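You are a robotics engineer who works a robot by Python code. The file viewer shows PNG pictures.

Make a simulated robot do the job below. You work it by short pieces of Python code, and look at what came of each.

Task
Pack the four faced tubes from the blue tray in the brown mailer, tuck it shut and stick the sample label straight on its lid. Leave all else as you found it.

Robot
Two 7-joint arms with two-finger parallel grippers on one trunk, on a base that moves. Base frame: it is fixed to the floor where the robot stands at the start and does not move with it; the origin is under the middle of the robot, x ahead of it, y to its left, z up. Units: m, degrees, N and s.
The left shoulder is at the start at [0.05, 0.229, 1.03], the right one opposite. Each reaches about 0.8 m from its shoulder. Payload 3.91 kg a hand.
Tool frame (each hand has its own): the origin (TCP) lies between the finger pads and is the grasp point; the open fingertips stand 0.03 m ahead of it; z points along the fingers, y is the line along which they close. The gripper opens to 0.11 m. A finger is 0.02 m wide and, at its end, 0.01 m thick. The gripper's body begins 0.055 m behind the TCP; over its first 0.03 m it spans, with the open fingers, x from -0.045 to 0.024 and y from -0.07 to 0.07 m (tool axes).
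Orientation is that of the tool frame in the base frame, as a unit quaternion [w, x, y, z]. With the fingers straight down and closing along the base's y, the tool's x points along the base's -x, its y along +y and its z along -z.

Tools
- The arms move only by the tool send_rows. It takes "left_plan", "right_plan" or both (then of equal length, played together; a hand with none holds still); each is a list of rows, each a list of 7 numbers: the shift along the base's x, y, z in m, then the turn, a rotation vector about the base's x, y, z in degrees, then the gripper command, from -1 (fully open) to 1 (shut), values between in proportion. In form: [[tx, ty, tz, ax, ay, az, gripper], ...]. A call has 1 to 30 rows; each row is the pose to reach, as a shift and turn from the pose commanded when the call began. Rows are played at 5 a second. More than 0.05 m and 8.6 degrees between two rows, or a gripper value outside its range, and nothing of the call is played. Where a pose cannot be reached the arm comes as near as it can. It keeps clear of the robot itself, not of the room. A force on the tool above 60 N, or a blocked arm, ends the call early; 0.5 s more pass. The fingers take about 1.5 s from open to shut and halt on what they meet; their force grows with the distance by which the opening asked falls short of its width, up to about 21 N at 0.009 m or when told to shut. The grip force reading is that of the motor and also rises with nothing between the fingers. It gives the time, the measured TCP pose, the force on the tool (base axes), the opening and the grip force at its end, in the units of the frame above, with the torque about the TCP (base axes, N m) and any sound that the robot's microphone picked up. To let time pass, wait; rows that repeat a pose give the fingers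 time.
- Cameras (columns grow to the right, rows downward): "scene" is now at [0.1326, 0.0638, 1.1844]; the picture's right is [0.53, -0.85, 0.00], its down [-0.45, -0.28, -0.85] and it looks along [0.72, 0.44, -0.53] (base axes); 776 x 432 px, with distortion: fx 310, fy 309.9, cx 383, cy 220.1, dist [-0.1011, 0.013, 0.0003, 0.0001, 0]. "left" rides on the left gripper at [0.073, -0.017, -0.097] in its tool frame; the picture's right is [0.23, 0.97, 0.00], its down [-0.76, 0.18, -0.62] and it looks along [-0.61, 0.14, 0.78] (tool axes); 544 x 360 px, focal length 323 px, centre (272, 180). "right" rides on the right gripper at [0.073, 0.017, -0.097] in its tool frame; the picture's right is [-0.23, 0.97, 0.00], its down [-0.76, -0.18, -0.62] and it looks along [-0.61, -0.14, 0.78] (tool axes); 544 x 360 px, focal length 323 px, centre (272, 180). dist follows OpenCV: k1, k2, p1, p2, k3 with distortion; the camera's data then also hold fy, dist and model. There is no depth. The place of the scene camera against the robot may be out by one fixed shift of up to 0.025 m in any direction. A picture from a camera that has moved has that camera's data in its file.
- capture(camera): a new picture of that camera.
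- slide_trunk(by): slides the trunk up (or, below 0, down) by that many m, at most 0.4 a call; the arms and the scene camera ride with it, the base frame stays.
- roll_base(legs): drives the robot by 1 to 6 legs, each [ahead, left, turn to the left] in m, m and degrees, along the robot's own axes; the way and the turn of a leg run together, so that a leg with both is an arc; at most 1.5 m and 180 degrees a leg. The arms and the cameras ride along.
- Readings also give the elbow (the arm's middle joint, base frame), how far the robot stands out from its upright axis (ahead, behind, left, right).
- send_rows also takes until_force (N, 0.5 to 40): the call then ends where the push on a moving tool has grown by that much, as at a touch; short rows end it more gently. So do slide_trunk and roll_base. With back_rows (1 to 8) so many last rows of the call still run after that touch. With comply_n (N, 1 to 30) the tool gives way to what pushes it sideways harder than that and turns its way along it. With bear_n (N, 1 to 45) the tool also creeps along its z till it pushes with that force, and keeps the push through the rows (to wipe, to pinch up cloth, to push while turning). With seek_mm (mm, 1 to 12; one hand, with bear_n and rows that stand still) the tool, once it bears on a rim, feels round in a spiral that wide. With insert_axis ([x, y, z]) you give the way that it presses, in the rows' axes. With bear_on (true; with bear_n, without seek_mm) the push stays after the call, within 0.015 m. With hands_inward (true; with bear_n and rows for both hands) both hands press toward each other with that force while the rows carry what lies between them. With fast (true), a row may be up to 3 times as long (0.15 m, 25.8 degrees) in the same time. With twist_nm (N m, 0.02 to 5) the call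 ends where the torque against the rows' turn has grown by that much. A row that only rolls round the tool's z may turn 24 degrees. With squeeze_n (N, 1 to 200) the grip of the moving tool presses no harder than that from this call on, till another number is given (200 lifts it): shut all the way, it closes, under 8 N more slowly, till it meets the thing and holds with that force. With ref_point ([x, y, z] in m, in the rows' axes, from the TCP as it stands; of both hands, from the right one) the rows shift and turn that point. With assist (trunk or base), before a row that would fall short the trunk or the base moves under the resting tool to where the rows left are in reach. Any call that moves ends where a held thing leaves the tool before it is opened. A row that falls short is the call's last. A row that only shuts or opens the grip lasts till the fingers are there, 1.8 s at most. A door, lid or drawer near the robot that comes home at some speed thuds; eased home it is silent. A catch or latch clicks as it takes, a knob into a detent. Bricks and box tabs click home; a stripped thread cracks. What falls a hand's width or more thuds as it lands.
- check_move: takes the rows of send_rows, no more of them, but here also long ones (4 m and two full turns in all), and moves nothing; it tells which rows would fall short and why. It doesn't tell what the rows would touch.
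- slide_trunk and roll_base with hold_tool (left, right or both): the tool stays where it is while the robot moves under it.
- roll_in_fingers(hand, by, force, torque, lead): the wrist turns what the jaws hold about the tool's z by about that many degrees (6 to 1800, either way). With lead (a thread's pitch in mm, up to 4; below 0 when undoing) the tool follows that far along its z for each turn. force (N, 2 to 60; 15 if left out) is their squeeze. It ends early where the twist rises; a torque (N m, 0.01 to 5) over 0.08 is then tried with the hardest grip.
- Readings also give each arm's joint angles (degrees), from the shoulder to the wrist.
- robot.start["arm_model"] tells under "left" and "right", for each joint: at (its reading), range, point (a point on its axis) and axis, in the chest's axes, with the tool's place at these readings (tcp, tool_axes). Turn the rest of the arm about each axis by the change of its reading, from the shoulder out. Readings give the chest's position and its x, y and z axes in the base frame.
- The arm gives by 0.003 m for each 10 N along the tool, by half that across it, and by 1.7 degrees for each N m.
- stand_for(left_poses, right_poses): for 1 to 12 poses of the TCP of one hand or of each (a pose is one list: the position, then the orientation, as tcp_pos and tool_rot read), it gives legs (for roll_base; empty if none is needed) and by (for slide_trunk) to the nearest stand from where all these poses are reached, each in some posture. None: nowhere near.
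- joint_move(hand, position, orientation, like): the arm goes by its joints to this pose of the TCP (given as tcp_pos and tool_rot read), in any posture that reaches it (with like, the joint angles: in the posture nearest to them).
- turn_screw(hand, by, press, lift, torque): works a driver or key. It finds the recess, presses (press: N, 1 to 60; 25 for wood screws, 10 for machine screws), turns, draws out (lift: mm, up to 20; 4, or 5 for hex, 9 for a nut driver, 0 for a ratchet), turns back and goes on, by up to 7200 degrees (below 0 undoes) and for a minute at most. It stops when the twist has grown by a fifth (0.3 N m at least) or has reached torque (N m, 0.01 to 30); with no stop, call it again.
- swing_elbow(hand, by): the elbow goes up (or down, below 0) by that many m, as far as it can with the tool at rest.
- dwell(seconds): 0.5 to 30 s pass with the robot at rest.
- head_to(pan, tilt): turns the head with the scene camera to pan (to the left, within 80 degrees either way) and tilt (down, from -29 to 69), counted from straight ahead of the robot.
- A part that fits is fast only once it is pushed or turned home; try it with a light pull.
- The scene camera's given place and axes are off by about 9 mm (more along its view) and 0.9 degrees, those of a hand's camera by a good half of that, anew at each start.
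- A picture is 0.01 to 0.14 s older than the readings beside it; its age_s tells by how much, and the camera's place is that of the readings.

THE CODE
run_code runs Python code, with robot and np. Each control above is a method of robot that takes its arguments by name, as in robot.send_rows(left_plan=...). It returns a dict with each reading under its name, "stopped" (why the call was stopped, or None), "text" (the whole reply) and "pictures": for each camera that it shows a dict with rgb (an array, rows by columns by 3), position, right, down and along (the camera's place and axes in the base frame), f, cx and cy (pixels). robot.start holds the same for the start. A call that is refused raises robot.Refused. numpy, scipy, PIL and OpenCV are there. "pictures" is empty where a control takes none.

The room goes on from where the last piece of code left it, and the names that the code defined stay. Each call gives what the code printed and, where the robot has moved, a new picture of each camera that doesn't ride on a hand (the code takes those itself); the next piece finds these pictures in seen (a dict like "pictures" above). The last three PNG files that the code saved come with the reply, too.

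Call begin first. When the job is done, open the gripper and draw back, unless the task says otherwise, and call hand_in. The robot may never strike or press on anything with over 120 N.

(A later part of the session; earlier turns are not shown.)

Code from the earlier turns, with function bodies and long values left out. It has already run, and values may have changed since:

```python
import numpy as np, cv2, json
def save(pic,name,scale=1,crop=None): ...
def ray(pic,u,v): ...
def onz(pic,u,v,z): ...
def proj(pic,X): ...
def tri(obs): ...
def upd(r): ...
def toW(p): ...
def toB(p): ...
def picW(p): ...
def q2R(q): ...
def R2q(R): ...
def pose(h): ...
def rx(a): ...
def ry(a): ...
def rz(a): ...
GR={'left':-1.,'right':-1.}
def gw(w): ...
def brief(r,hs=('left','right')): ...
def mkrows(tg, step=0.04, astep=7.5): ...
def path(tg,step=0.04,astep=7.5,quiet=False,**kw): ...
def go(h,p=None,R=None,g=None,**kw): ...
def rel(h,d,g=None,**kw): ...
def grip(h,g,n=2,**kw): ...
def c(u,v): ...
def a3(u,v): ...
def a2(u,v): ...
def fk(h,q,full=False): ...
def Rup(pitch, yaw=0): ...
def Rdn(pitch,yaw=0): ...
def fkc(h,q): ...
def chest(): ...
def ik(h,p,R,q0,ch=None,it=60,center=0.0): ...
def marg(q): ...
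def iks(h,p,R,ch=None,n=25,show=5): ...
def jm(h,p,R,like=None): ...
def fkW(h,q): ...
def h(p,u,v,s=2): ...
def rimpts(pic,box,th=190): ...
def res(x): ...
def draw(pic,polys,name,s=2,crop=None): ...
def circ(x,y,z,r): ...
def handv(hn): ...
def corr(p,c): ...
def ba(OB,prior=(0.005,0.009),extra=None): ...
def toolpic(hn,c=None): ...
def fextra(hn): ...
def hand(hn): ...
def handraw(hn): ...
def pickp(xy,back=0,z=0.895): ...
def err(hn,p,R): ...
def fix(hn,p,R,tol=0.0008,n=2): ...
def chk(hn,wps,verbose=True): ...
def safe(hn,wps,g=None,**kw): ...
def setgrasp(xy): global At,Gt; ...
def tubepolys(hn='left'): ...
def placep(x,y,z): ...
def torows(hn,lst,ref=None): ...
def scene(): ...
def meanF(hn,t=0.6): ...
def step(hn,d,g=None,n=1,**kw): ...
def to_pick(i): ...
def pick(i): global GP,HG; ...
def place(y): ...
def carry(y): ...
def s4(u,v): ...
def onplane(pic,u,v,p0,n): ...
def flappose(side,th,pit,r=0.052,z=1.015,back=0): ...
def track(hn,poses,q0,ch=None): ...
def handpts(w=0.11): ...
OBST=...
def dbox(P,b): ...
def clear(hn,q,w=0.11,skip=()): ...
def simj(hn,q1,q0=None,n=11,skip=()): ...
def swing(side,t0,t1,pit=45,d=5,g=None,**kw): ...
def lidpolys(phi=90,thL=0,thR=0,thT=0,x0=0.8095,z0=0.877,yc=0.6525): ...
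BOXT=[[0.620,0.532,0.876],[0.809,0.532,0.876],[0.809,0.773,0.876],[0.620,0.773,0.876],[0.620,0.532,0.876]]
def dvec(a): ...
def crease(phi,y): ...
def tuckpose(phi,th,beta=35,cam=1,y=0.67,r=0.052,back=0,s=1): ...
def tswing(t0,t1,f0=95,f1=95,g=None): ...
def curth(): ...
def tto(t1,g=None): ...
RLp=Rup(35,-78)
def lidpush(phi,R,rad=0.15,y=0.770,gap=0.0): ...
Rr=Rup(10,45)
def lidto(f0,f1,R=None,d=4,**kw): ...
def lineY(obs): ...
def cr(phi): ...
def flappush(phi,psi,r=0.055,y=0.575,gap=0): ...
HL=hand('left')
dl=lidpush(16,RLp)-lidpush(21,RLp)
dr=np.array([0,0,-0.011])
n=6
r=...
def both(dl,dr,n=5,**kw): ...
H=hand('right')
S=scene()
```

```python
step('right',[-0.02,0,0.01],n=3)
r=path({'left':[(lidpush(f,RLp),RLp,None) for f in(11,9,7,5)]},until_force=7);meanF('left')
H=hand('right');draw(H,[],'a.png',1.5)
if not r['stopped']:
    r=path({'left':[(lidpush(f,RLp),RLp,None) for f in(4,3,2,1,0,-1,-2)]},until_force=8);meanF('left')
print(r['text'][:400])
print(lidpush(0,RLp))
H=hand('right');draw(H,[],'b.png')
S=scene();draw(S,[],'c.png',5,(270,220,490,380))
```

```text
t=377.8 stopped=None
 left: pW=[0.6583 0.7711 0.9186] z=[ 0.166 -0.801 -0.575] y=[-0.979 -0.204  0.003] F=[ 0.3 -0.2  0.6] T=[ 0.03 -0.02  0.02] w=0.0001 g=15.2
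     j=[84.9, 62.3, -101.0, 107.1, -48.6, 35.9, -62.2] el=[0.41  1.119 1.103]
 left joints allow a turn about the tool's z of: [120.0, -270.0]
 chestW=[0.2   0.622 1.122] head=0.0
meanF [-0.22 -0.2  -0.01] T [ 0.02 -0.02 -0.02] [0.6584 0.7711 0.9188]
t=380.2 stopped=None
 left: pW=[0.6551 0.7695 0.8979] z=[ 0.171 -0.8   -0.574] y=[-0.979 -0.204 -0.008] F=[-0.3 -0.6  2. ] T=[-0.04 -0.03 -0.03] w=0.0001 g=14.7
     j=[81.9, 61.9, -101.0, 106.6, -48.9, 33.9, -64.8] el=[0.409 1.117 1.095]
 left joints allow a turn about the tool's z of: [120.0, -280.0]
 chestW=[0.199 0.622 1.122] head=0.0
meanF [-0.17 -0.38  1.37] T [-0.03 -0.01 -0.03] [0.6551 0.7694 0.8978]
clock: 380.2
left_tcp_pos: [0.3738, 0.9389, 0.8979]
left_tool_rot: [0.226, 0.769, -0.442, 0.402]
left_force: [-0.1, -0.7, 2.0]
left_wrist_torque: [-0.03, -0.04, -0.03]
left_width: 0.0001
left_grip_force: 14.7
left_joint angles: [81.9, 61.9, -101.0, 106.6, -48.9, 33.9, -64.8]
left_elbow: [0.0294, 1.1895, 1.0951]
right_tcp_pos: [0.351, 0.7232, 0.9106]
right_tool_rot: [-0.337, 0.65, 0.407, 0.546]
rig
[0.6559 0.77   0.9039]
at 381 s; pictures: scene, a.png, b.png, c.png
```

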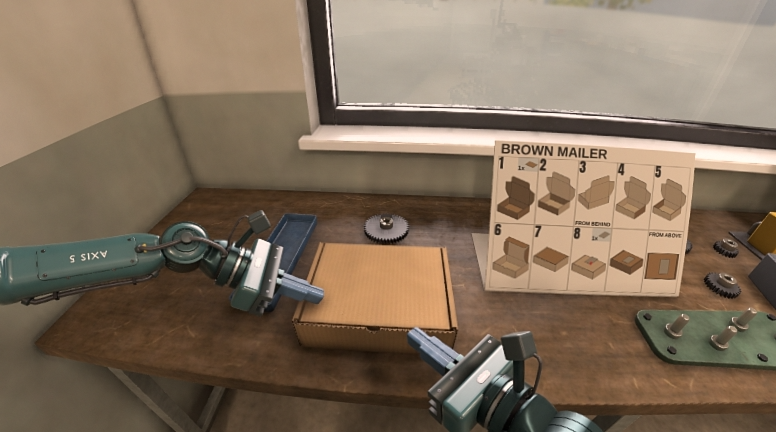

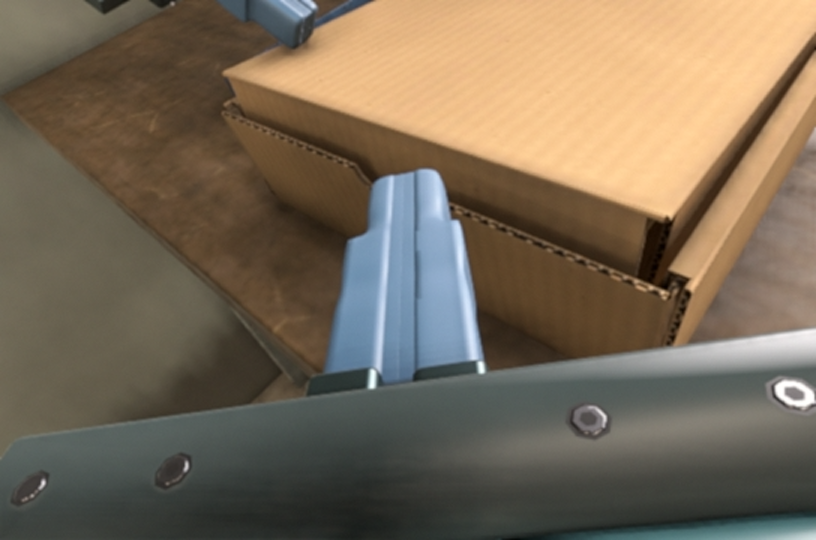

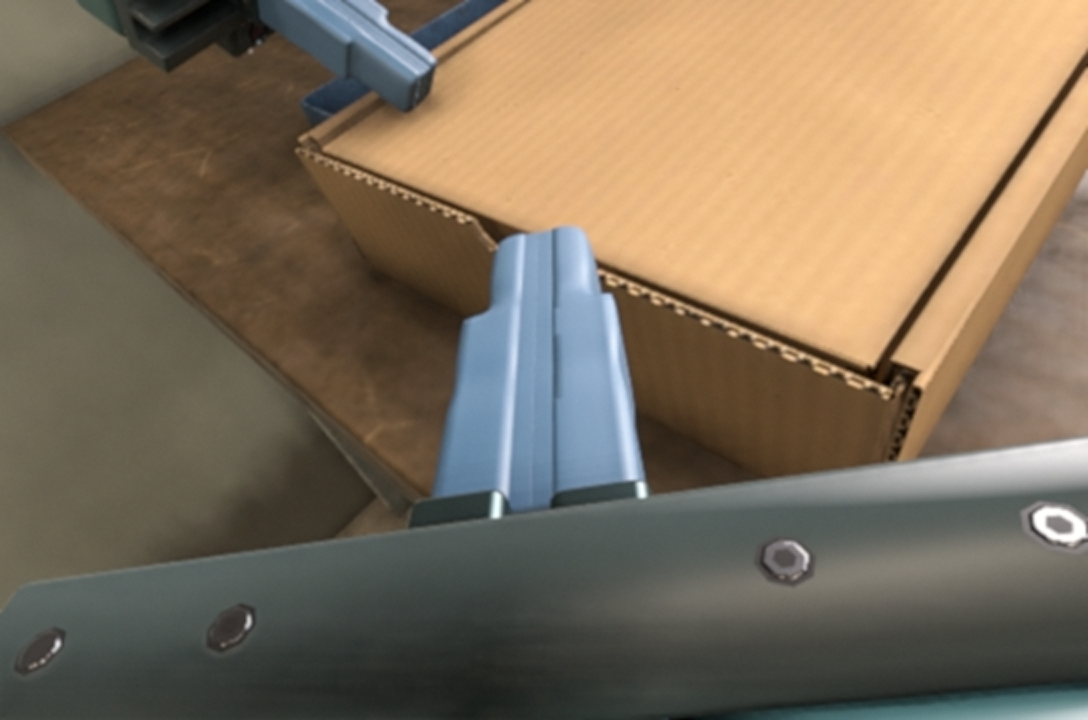

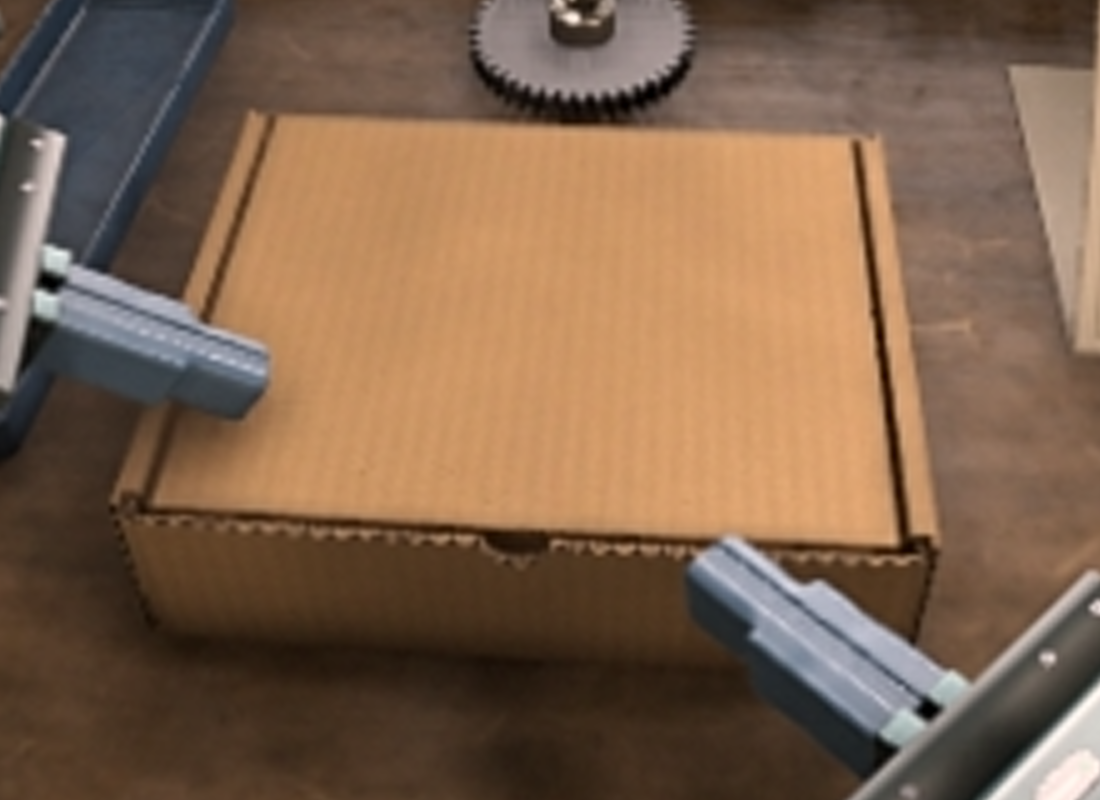

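```python
r=step('left',[0,0,-0.004],n=6,until_force=4);meanF('left');print([l for l in r['text'].split('\n') if 'sound' in l or 'heard' in l or 'click' in l])
step('left',[0,0,0.03],n=6);r=upd(robot.dwell(seconds=2))
H=hand('right');draw(H,[],'b.png')
safe('left',[([0.70,0.80,0.97],RLp)],g=-1,quiet=True)
HL=hand('left');draw(HL,[BOXT],'a.png')
S=scene();draw(S,[],'c.png',5,(270,220,490,380))
```

```text
STOP stopped in row 6 (left hand): the force on the tool changed by as much as was asked; the commanded pose now lies on the row's line, as far along as the tool got
meanF [-0.33  0.02  0.64] T [-0.   -0.01  0.01] [0.6532 0.7695 0.8981]
[]
at 388 s; pictures: scene, b.png, a.png, c.png
```

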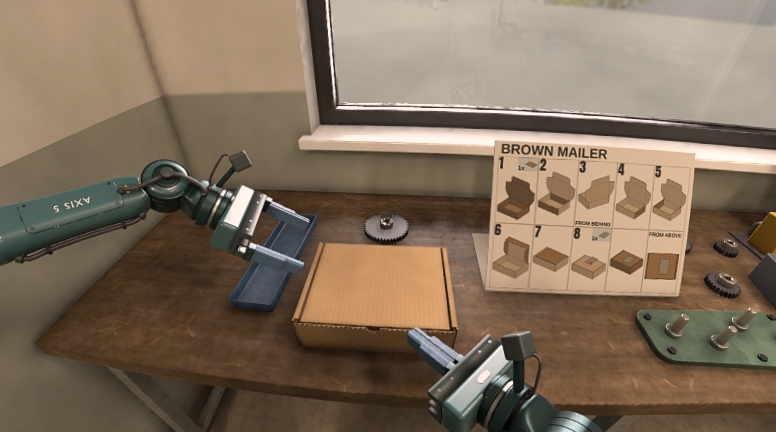

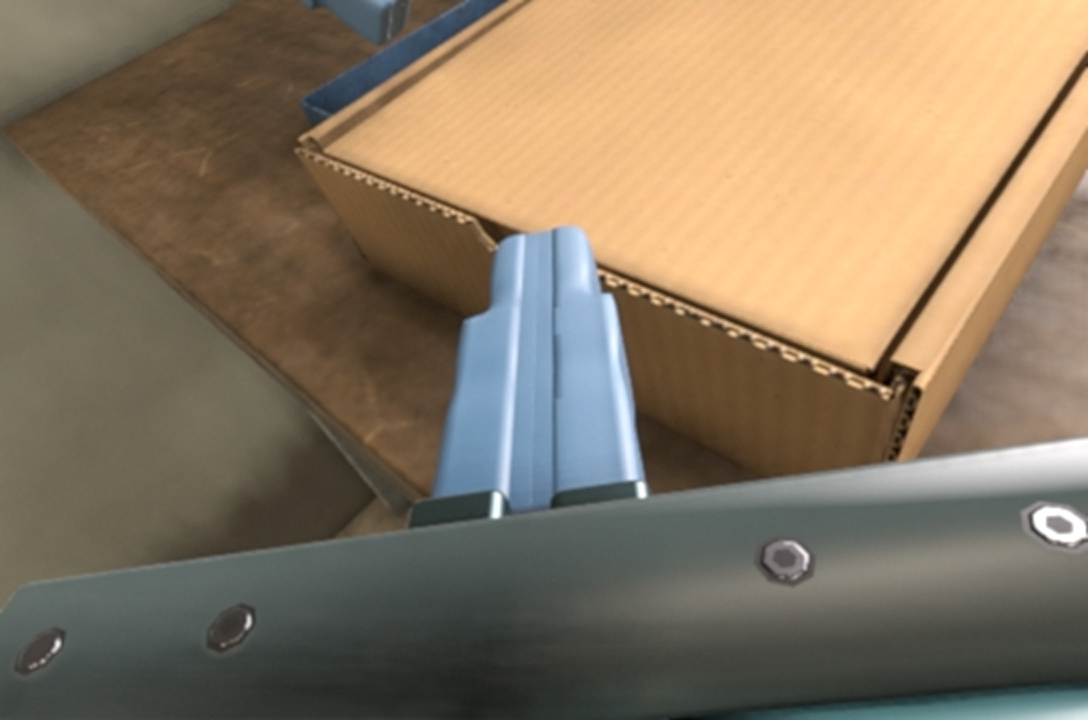

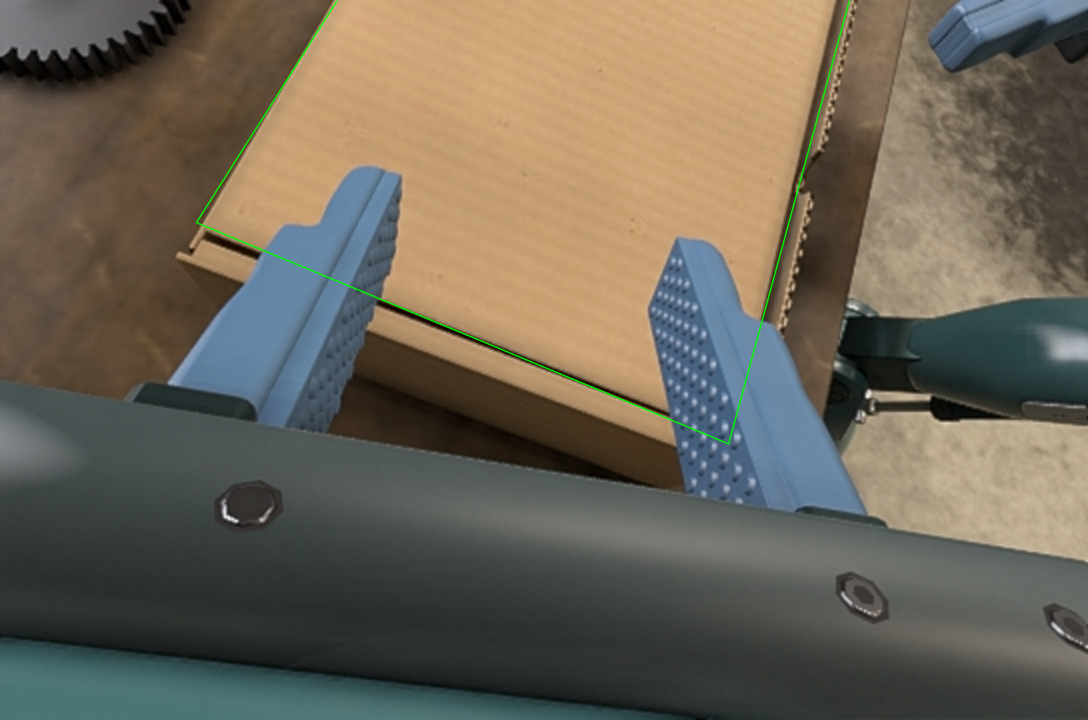

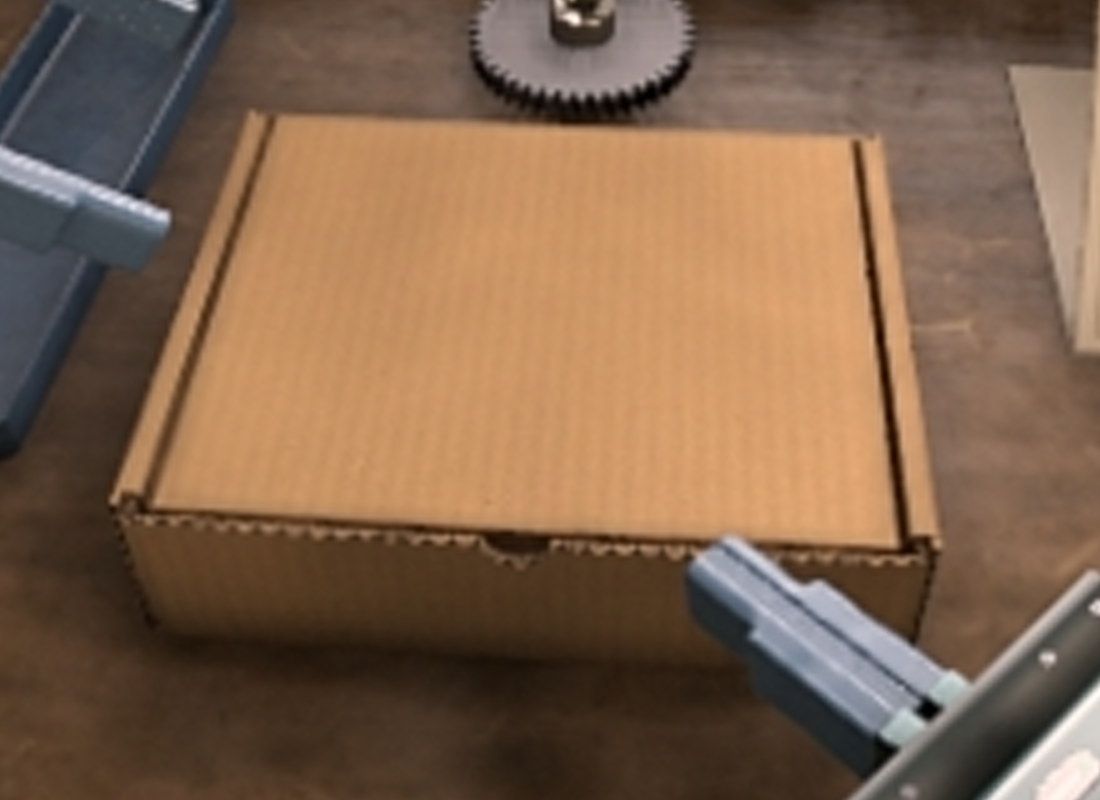

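```python
print([onz(*h(H,u,v),0.876) for u,v in[(320,158),(640,290),(880,392)]])
safe('right',[([0.572,0.575,0.877],Rr)],step=0.015,quiet=True);fix('right',np.array([0.572,0.575,0.877]),Rr,n=1)
r=go('right',[0.593,0.575,0.877],Rr,step=0.001,until_force=3);meanF('right')
H=hand('right');draw(H,[],'a.png',1.5)
step('right',[-0.02,0,0.0],n=4);step('right',[-0.005,0,0.033],n=3)
H=hand('right');draw(H,[],'b.png')
S=scene();draw(S,[],'c.png',5,(270,220,490,380))
```

```text
[array([0.6107, 0.7577, 0.876 ]), array([0.6144, 0.5953, 0.876 ]), array([0.6151, 0.5306, 0.876 ])]
fix right [0.571  0.574  0.8754] [0.0021 0.1667]
t=393.5 stopped=stopped in row 17 (right hand): the force on the tool changed by as much as was asked; the commanded pose now lies on the row's line, as far along as the tool got
 right: pW=[0.5853 0.5763 0.8771] z=[ 0.694  0.696 -0.185] y=[ 0.709 -0.706  0.001] F=[-0.8 -0.5  0. ] T=[-0.01  0.    0.03] w=0.0002 g=16.4
     j=[-10.7, 23.0, -25.0, 129.7, -144.9, 31.0, -18.0] el=[0.211 0.28  0.832]
 right joints allow a turn about the tool's z of: [70.0, -180.0]
 stopped in row 17 (right hand): the force on the tool changed by as much as was asked; the commanded pose now lies on the row's line, as far along as the tool got
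 chestW=[0.199 0.622 1.122] head=0.0
  !! right off target by 0.0078 m 0.7 deg
meanF [-1.03  0.01 -0.16] T [-0.01  0.03  0.01] [0.5853 0.5763 0.8771]
at 396 s; pictures: scene, a.png, b.png, c.png
```

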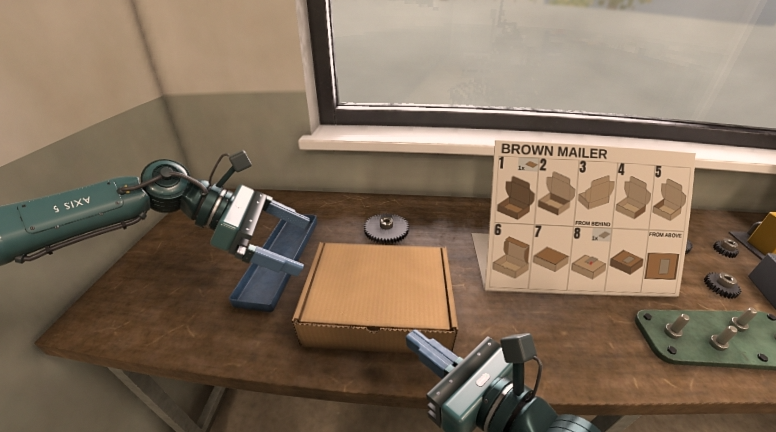

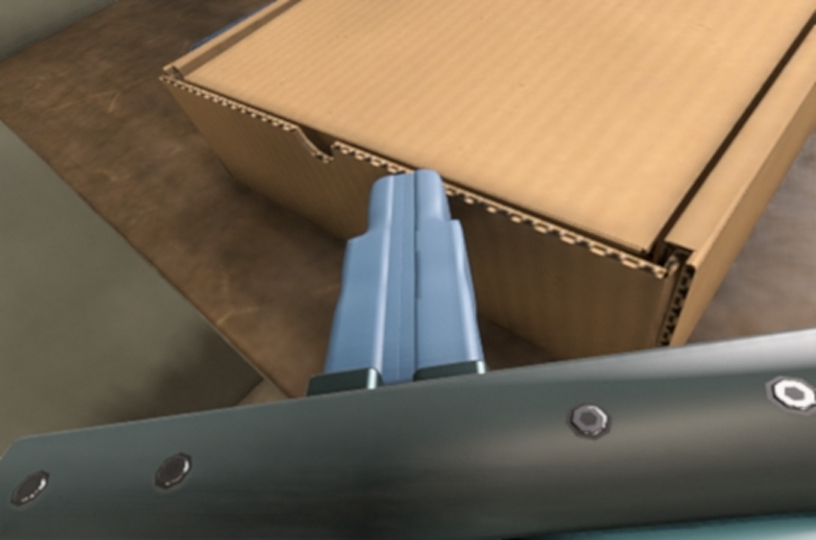

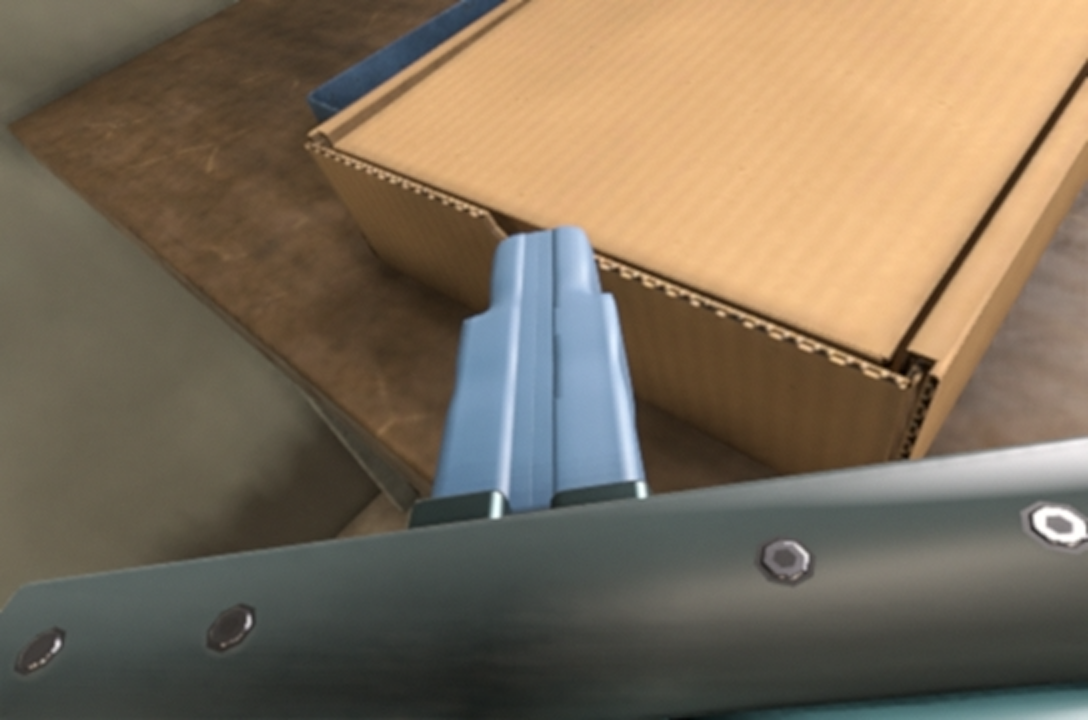

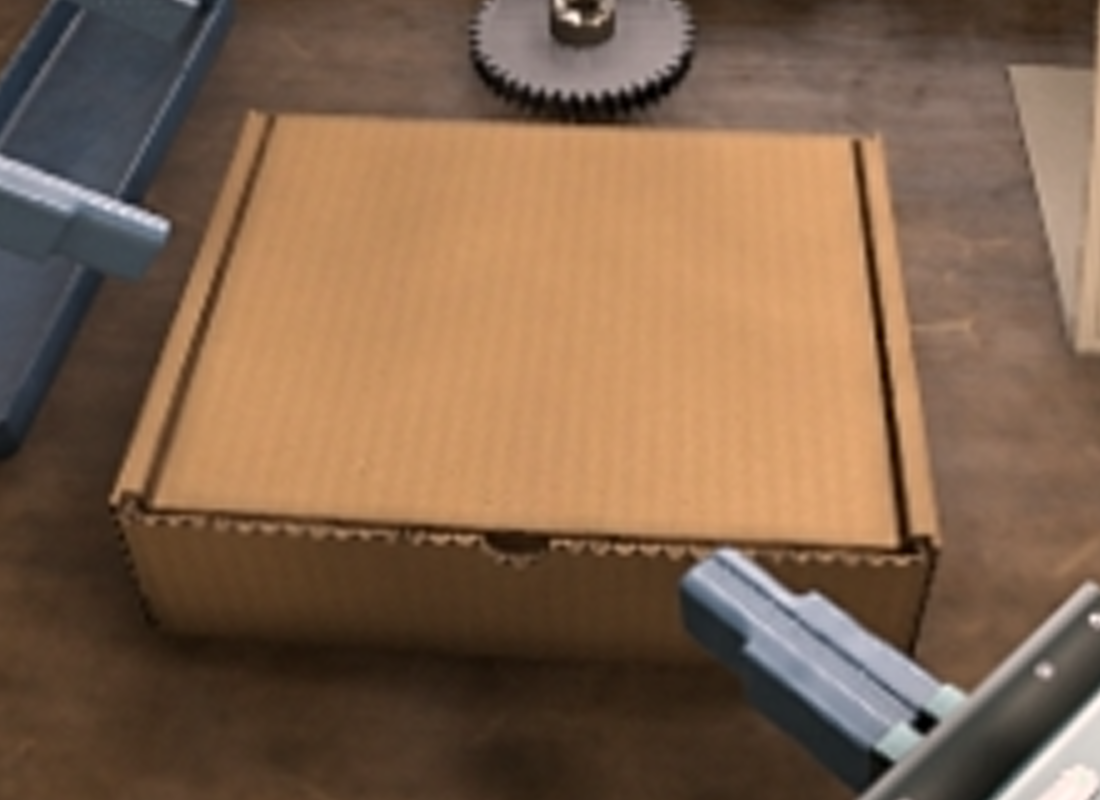

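```python
safe('right',[([0.572,0.577,0.879],Rr),([0.583,0.577,0.879],Rr)],step=0.012,quiet=True);fix('right',np.array([0.583,0.577,0.879]),Rr,n=1)
for k in range(3):
    step('right',[0.0025,0,0],n=3);F=meanF('right')
    if F[0]<-4.5: break
H=hand('right');draw(H,[],'a.png',1.5)
step('right',[-0.02,0,0.0],n=4);step('right',[-0.005,0,0.033],n=3)
H=hand('right');draw(H,[],'b.png')
S=scene();draw(S,[],'c.png',5,(270,220,490,380))
```

```text
fix right [0.5828 0.5771 0.8788] [0.0003 0.1438]
meanF [-1.25 -0.54 -0.2 ] T [-0.05  0.02  0.04] [0.5847 0.578  0.879 ]
meanF [-4.29 -0.66 -0.75] T [-0.01  0.03  0.04] [0.587  0.5784 0.8788]
meanF [-4.29 -0.58 -0.19] T [0.01 0.07 0.04] [0.5897 0.5775 0.8798]
at 404 s; pictures: scene, a.png, b.png, c.png
```

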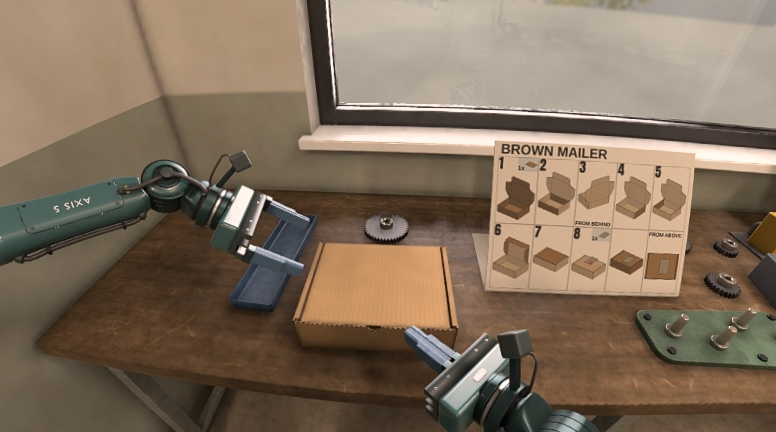

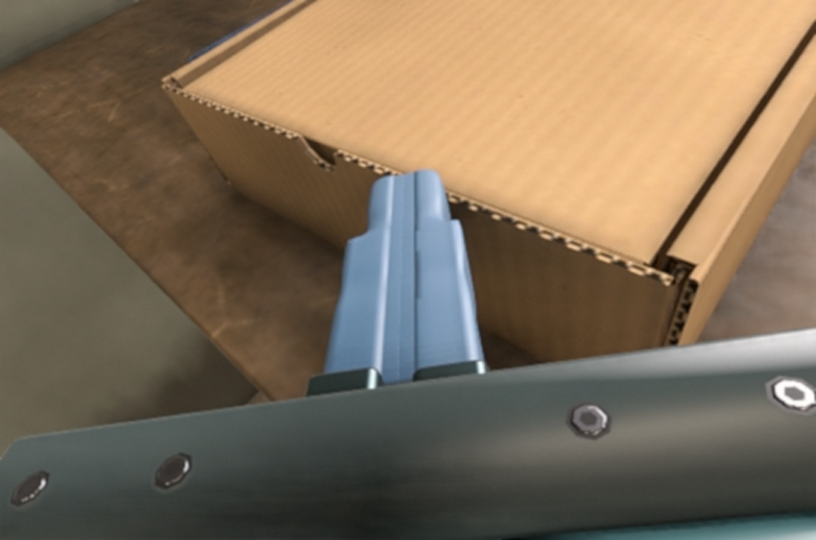

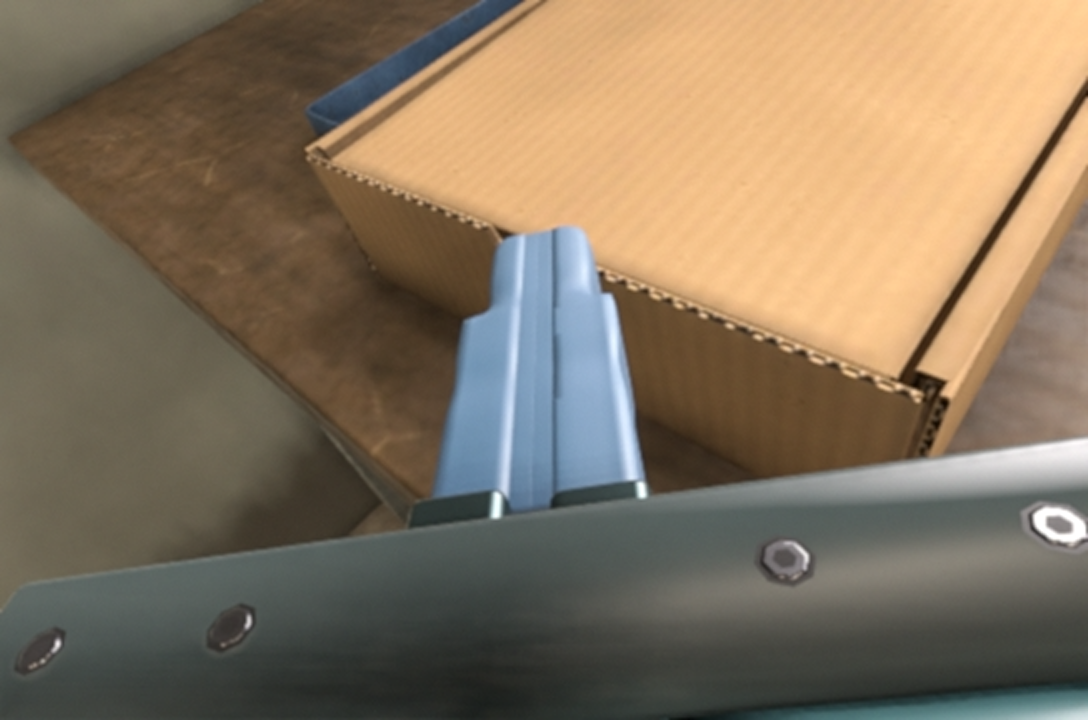

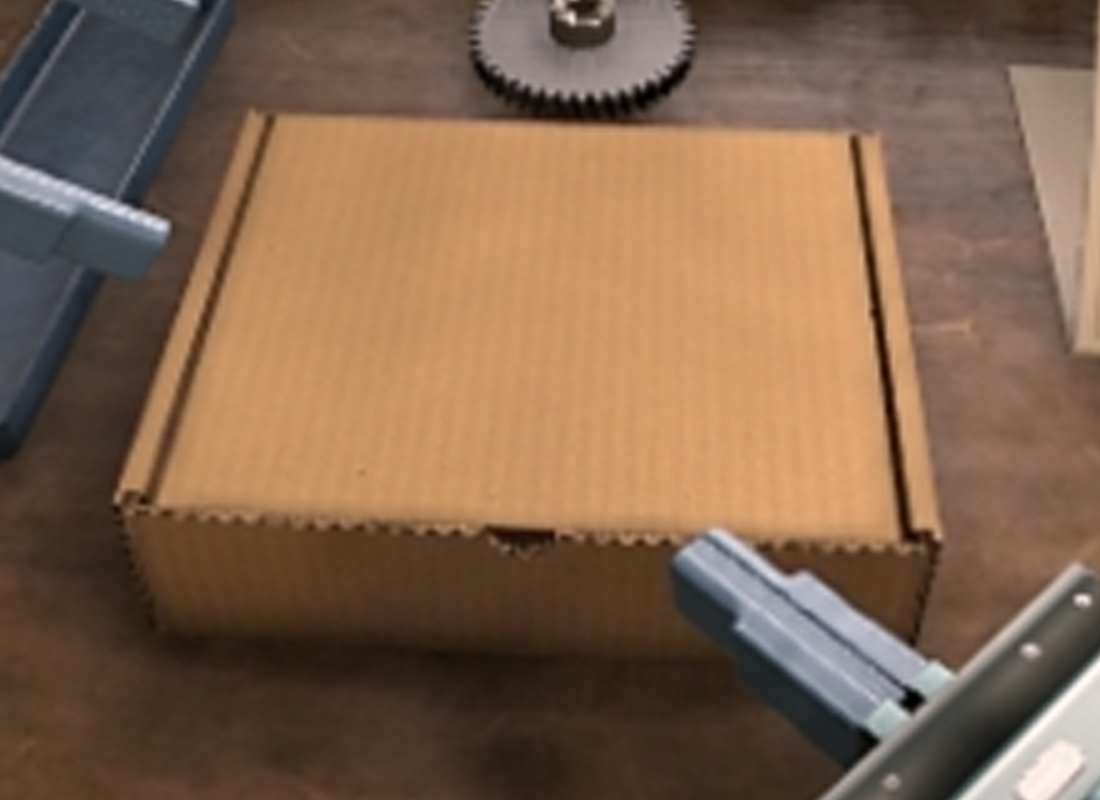

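```python
safe('right',[([0.58,0.50,1.0],Rup(15,45)),([0.65,0.36,1.08],Rup(10,10))],g=-1)
safe('left',[([0.66,0.88,1.08],Rup(50,-50))],quiet=True)
r=upd(robot.roll_base(legs=[[-0.08,0,0],[0,-0.32,0]]));brief(r)
H=hand('right');draw(H,[],'a.png')
```

```text
right hand would fall short: row 1, 2 (row 1: joint 4 at its end (1 is at the shoulder); short by 0.049 m and 2.0 degrees; another posture of the arm reaches the last pose; with assist the robot looks for a place from which the rows are in reach)
Traceback (most recent call last):
  File "code70", line 2, in <module>
    safe('right',[([0.58,0.50,1.0],Rup(15,45)),([0.65,0.36,1.08],Rup(10,10))],g=-1)
    ~~~~^^^^^^^^^^^^^^^^^^^^^^^^^^^^^^^^^^^^^^^^^^^^^^^^^^^^^^^^^^^^^^^^^^^^^^^^^^^
  File "code21", line 8, in safe
    if not chk(hn,wps,False): raise RuntimeError('short')
                              ^^^^^^^^^^^^^^^^^^^^^^^^^^^
RuntimeError: short
at 404 s; pictures: scene
```

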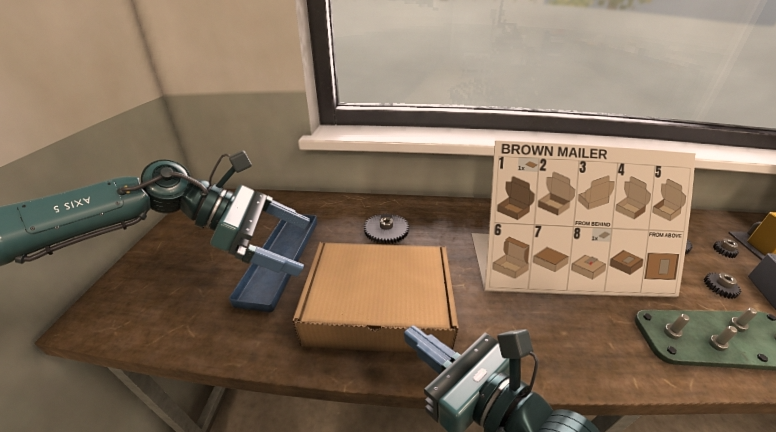

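```python
safe('left',[([0.70,0.88,1.08],Rup(50,-50))],quiet=True)
r=upd(robot.roll_base(legs=[[-0.12,0,0]]))
safe('right',[([0.52,0.55,0.96],Rup(12,40)),([0.60,0.45,1.04],Rup(12,20)),([0.63,0.38,1.05],Rup(10,0))],g=-1)
r=upd(robot.roll_base(legs=[[0,-0.28,0]]));brief(r)
H=hand('right');draw(H,[],'a.png')
```

```text
right hand would fall short: row 3 (row 3: joint 5 at its end (1 is at the shoulder); short by 0.047 m and 13.0 degrees; another posture of the arm reaches the last pose; with assist the robot looks for a place from which the rows are in reach)
Traceback (most recent call last):
  File "code71", line 4, in <module>
    safe('right',[([0.52,0.55,0.96],Rup(12,40)),([0.60,0.45,1.04],Rup(12,20)),([0.63,0.38,1.05],Rup(10,0))],g=-1)
    ~~~~^^^^^^^^^^^^^^^^^^^^^^^^^^^^^^^^^^^^^^^^^^^^^^^^^^^^^^^^^^^^^^^^^^^^^^^^^^^^^^^^^^^^^^^^^^^^^^^^^^^^^^^^^
  File "code21", line 8, in safe
    if not chk(hn,wps,False): raise RuntimeError('short')
                              ^^^^^^^^^^^^^^^^^^^^^^^^^^^
RuntimeError: short
at 407 s; pictures: scene
```

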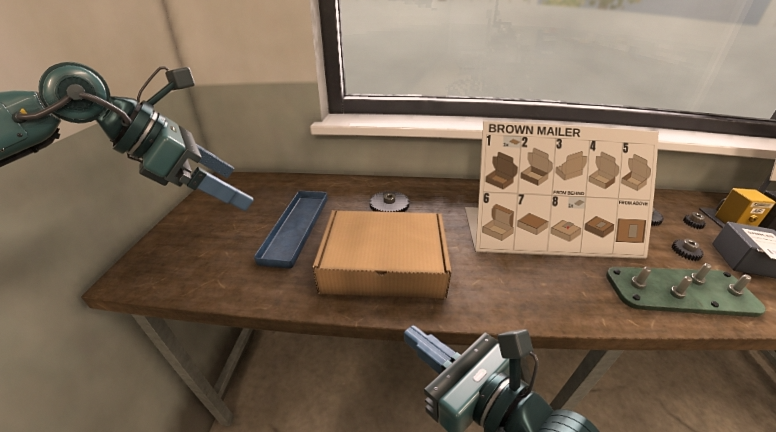

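```python
safe('right',[([0.52,0.55,0.96],Rup(12,40)),([0.58,0.47,1.03],Rup(15,30))],g=-1)
pR,RR=np.array([0.63,0.38,1.05]),Rup(10,0)
s=iks('right',pR,RR,show=8)
```

```text
t=408.6 stopped=None
 right: pW=[0.5784 0.4686 1.0299] z=[ 0.834  0.488 -0.258] y=[ 0.505 -0.863 -0.001] F=[-0.8  0.9 -0.1] T=[-0.01  0.01 -0.01] w=0.1097 g=0.0
     j=[19.5, 19.7, -6.7, 129.3, -143.4, 67.2, -0.7] el=[0.24  0.291 0.852]
 right joints allow a turn about the tool's z of: [70.0, -240.0]
 chestW=[0.077 0.623 1.121] head=-0.1
    [ 81.  63. -88. 125.   4. -62. -93.] marg 19 el [0.28 0.13 1.1 ]
    [  44.   54.  -44.  125.    4.  -63. -117.] marg 19 el [0.27 0.15 0.99]
    [-49. 134.  32. 125.   1. -60. -55.] marg 13 el [0.3  0.18 1.25]
    [ 25. -18.  13. 125.   1. -68. 158.] marg 5 el [0.27 0.48 0.86]
at 409 s; pictures: scene
```

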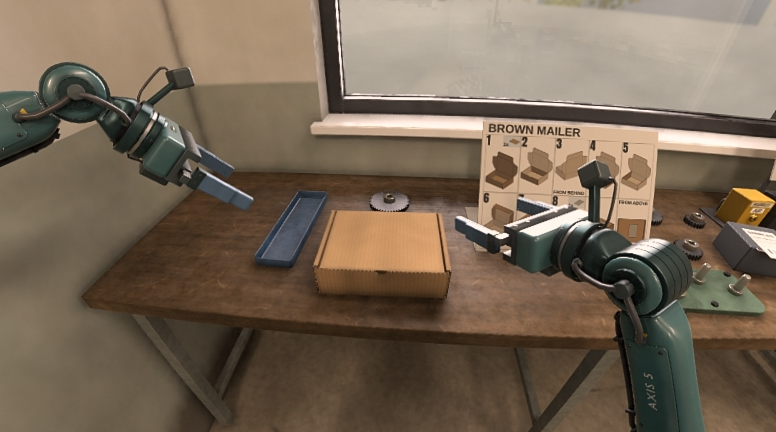

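```python
OBST['lid']=([0.615,0.52,0.8],[0.815,0.785,0.885])
q=np.array([70,62,-75,125,4,-62,-100.]);q,e,_=ik('right',pR,RR,q);print(q,e)
simj('right',q)
```

```text
[ 69.779   62.171  -74.6561 124.6664   3.8589 -61.94   -98.9545] 2.7756416378414508e-05
   [0.579 0.468 1.03 ] [ 0.83  0.49 -0.26] [0.24 0.29 0.85] ('lid', 0.134)
   [0.557 0.529 1.078] [ 0.7   0.71 -0.07] [0.26 0.27 0.87] ('lid', 0.182)
   [0.526 0.57  1.119] [0.52 0.85 0.1 ] [0.28 0.25 0.89] ('lid', 0.208)
   [0.499 0.59  1.153] [0.37 0.89 0.25] [0.29 0.23 0.91] ('table', 0.231)
   [0.488 0.594 1.179] [0.3  0.87 0.38] [0.3  0.22 0.94] ('table', 0.235)
   [0.496 0.586 1.195] [0.33 0.81 0.48] [0.31 0.2  0.96] ('table', 0.242)
   [0.522 0.568 1.199] [0.46 0.73 0.51] [0.31 0.18 0.98] ('lid', 0.239)
   [0.559 0.54  1.185] [0.64 0.61 0.46] [0.31 0.17 1.01] ('lid', 0.229)
   [0.598 0.5   1.153] [0.83 0.46 0.31] [0.3  0.15 1.03] ('lid', 0.212)
   [0.625 0.446 1.106] [0.96 0.25 0.09] [0.29 0.14 1.05] ('lid', 0.188)
   [0.63 0.38 1.05] [ 0.98  0.   -0.17] [0.28 0.13 1.07] ('lid', 0.154)
at 409 s; pictures: none, as the robot has not moved
```

```python
jm('right',pR,RR,q)
r=upd(robot.roll_base(legs=[[0,-0.27,0]]));brief(r)
safe('right',[([0.70,0.12,0.99],Rup(10,0))])
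H=hand('right');draw(H,[],'a.png')
```

```text
t=412.7 stopped=None
 right: pW=[0.6281 0.3804 1.0492] z=[ 0.985 -0.001 -0.174] y=[-0.001 -1.    -0.003] F=[ 0.5  0.3 -0.8] T=[-0.02  0.02  0.01] w=0.1097 g=0.0
     j=[67.1, 62.0, -71.9, 124.7, 3.5, -61.8, -100.0] el=[0.278 0.129 1.064]
 chestW=[0.076 0.623 1.122] head=-0.1
t=415.8 stopped=None
 left: pW=[0.5785 0.6133 1.0801] z=[ 0.417 -0.494 -0.763] y=[-0.765 -0.644 -0.002] F=[0.9 0.  0.3] T=[ 0.01 -0.03  0.02] w=0.1096 g=0.1
     j=[112.4, 68.8, -98.5, 104.5, -69.1, 60.9, -15.5] el=[0.247 0.864 1.17 ]
 right: pW=[0.6291 0.1122 1.0517] z=[ 0.985  0.003 -0.171] y=[ 0.003 -1.    -0.001] F=[ 0.3  0.6 -1.1] T=[ 0.02 -0.05  0.01] w=0.1097 g=0.0
     j=[67.1, 62.0, -71.9, 124.7, 3.5, -61.8, -99.9] el=[ 0.277 -0.14   1.066]
 chestW=[0.077 0.355 1.122] head=0.2
t=416.8 stopped=None
 right: pW=[0.7    0.119  0.9881] z=[ 0.986  0.005 -0.168] y=[ 0.004 -1.    -0.002] F=[-0.6  0.1  0.5] T=[ 0.03 -0.01 -0.03] w=0.1097 g=0.0
     j=[62.7, 51.6, -73.9, 106.0, -5.9, -52.4, -96.3] el=[ 0.315 -0.107  1.031]
 right joints allow a turn about the tool's z of: [250.0, -120.0]
 chestW=[0.076 0.353 1.122] head=0.2
at 417 s; pictures: scene, a.png
```

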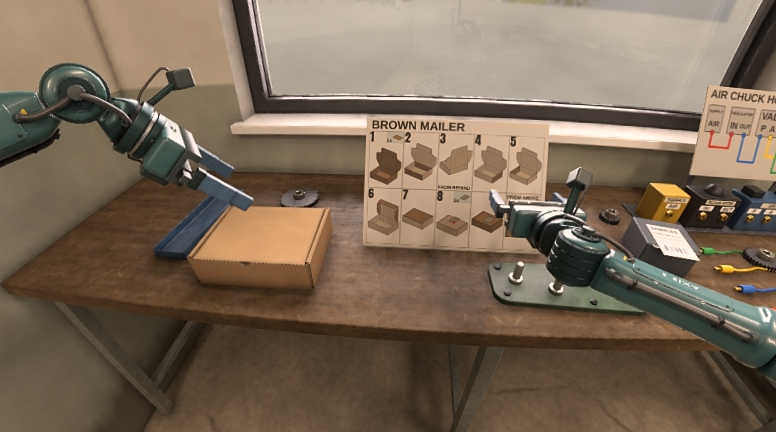

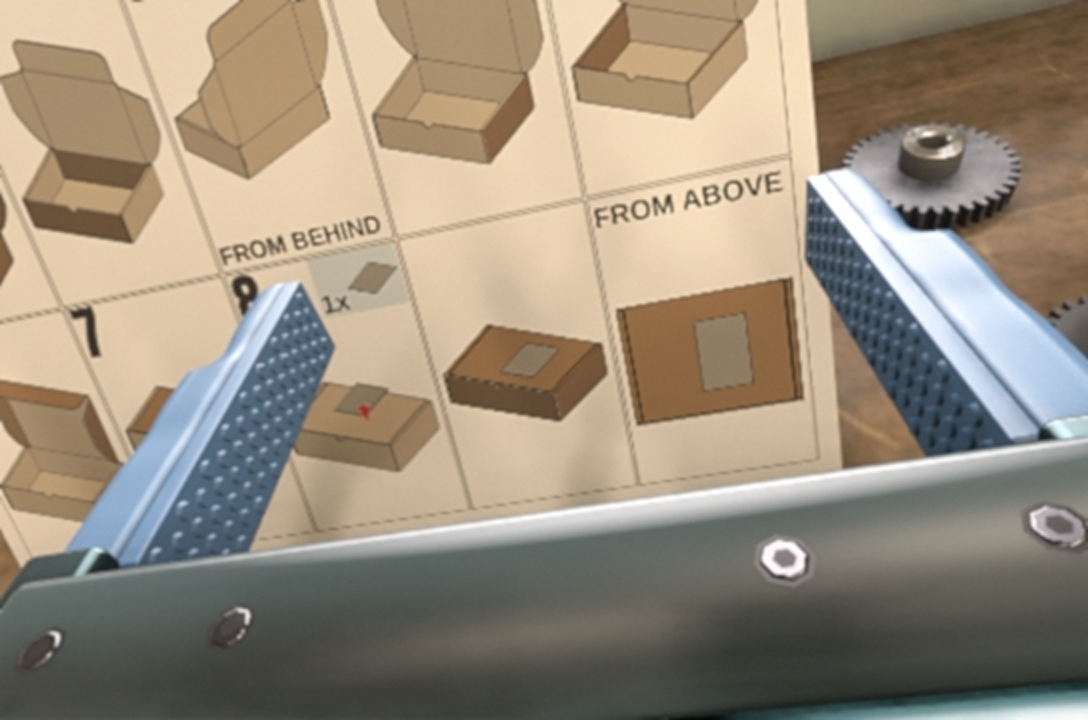

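```python
Hm=cv2.getPerspectiveTransform(np.float32([[617,309],[792,279],[803,399],[638,425]]),np.float32([[-128.5,97.5],[128.5,97.5],[128.5,-97.5],[-128.5,-97.5]]))
q_=cv2.perspectiveTransform(np.float32([[[695,321],[745,313],[754,384],[704,391]]]),Hm)[0];print(q_,q_.mean(0))
save(H,'c.png',6,(210,120,420,230))
safe('right',[([0.63,0.10,1.04],Rup(20,0))],quiet=True)
r=upd(robot.roll_base(legs=[[0,-0.33,0]]));brief(r,['right'])
D=[]
safe('right',[([0.66,-0.22,0.98],Rup(25,0))]);D.append(hand('right'));draw(D[-1],[],'a.png')
safe('right',[([0.66,-0.13,0.95],Rup(15,-35))]);D.append(hand('right'));draw(D[-1],[],'b.png')
```

```text
[[-17.8751  58.3962]
 [ 56.1605  57.7357]
 [ 57.2084 -59.0521]
 [-19.3654 -57.357 ]] [19.0321 -0.0693]
t=421.3 stopped=None
 right: pW=[ 0.6322 -0.2329  1.0397] z=[ 0.937 -0.003 -0.349] y=[-0.    -1.     0.006] F=[ 0.1 -0.6  0.8] T=[ 0.04 -0.03  0.01] w=0.1097 g=0.1
     j=[71.6, 62.8, -71.9, 122.9, 20.3, -63.3, -108.4] el=[ 0.281 -0.475  1.077]
 chestW=[0.079 0.019 1.123] head=0.1
t=422.8 stopped=None
 right: pW=[ 0.6591 -0.2176  0.9805] z=[ 0.908 -0.002 -0.419] y=[-0.002 -1.     0.   ] F=[ 0.8 -0.6  0.3] T=[-0.03 -0.01 -0.04] w=0.1097 g=0.0
     j=[67.5, 56.7, -74.6, 114.4, 17.5, -60.3, -107.5] el=[ 0.303 -0.457  1.056]
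 right joints allow a turn about the tool's z of: [300.0, -110.0]
 chestW=[0.078 0.021 1.122] head=0.1
t=424.7 stopped=None
 right: pW=[ 0.6595 -0.1315  0.9502] z=[ 0.793 -0.549 -0.266] y=[-0.569 -0.822 -0.001] F=[-0.8 -0.1 -0.2] T=[-0.01  0.03  0.02] w=0.1097 g=0.0
     j=[64.0, 21.7, -79.6, 95.4, -8.6, -105.8, -88.0] el=[ 0.394 -0.304  0.995]
 right joints allow a turn about the tool's z of: [270.0, -130.0]
 chestW=[0.078 0.021 1.122] head=0.1
at 425 s; pictures: scene, c.png, a.png, b.png
```

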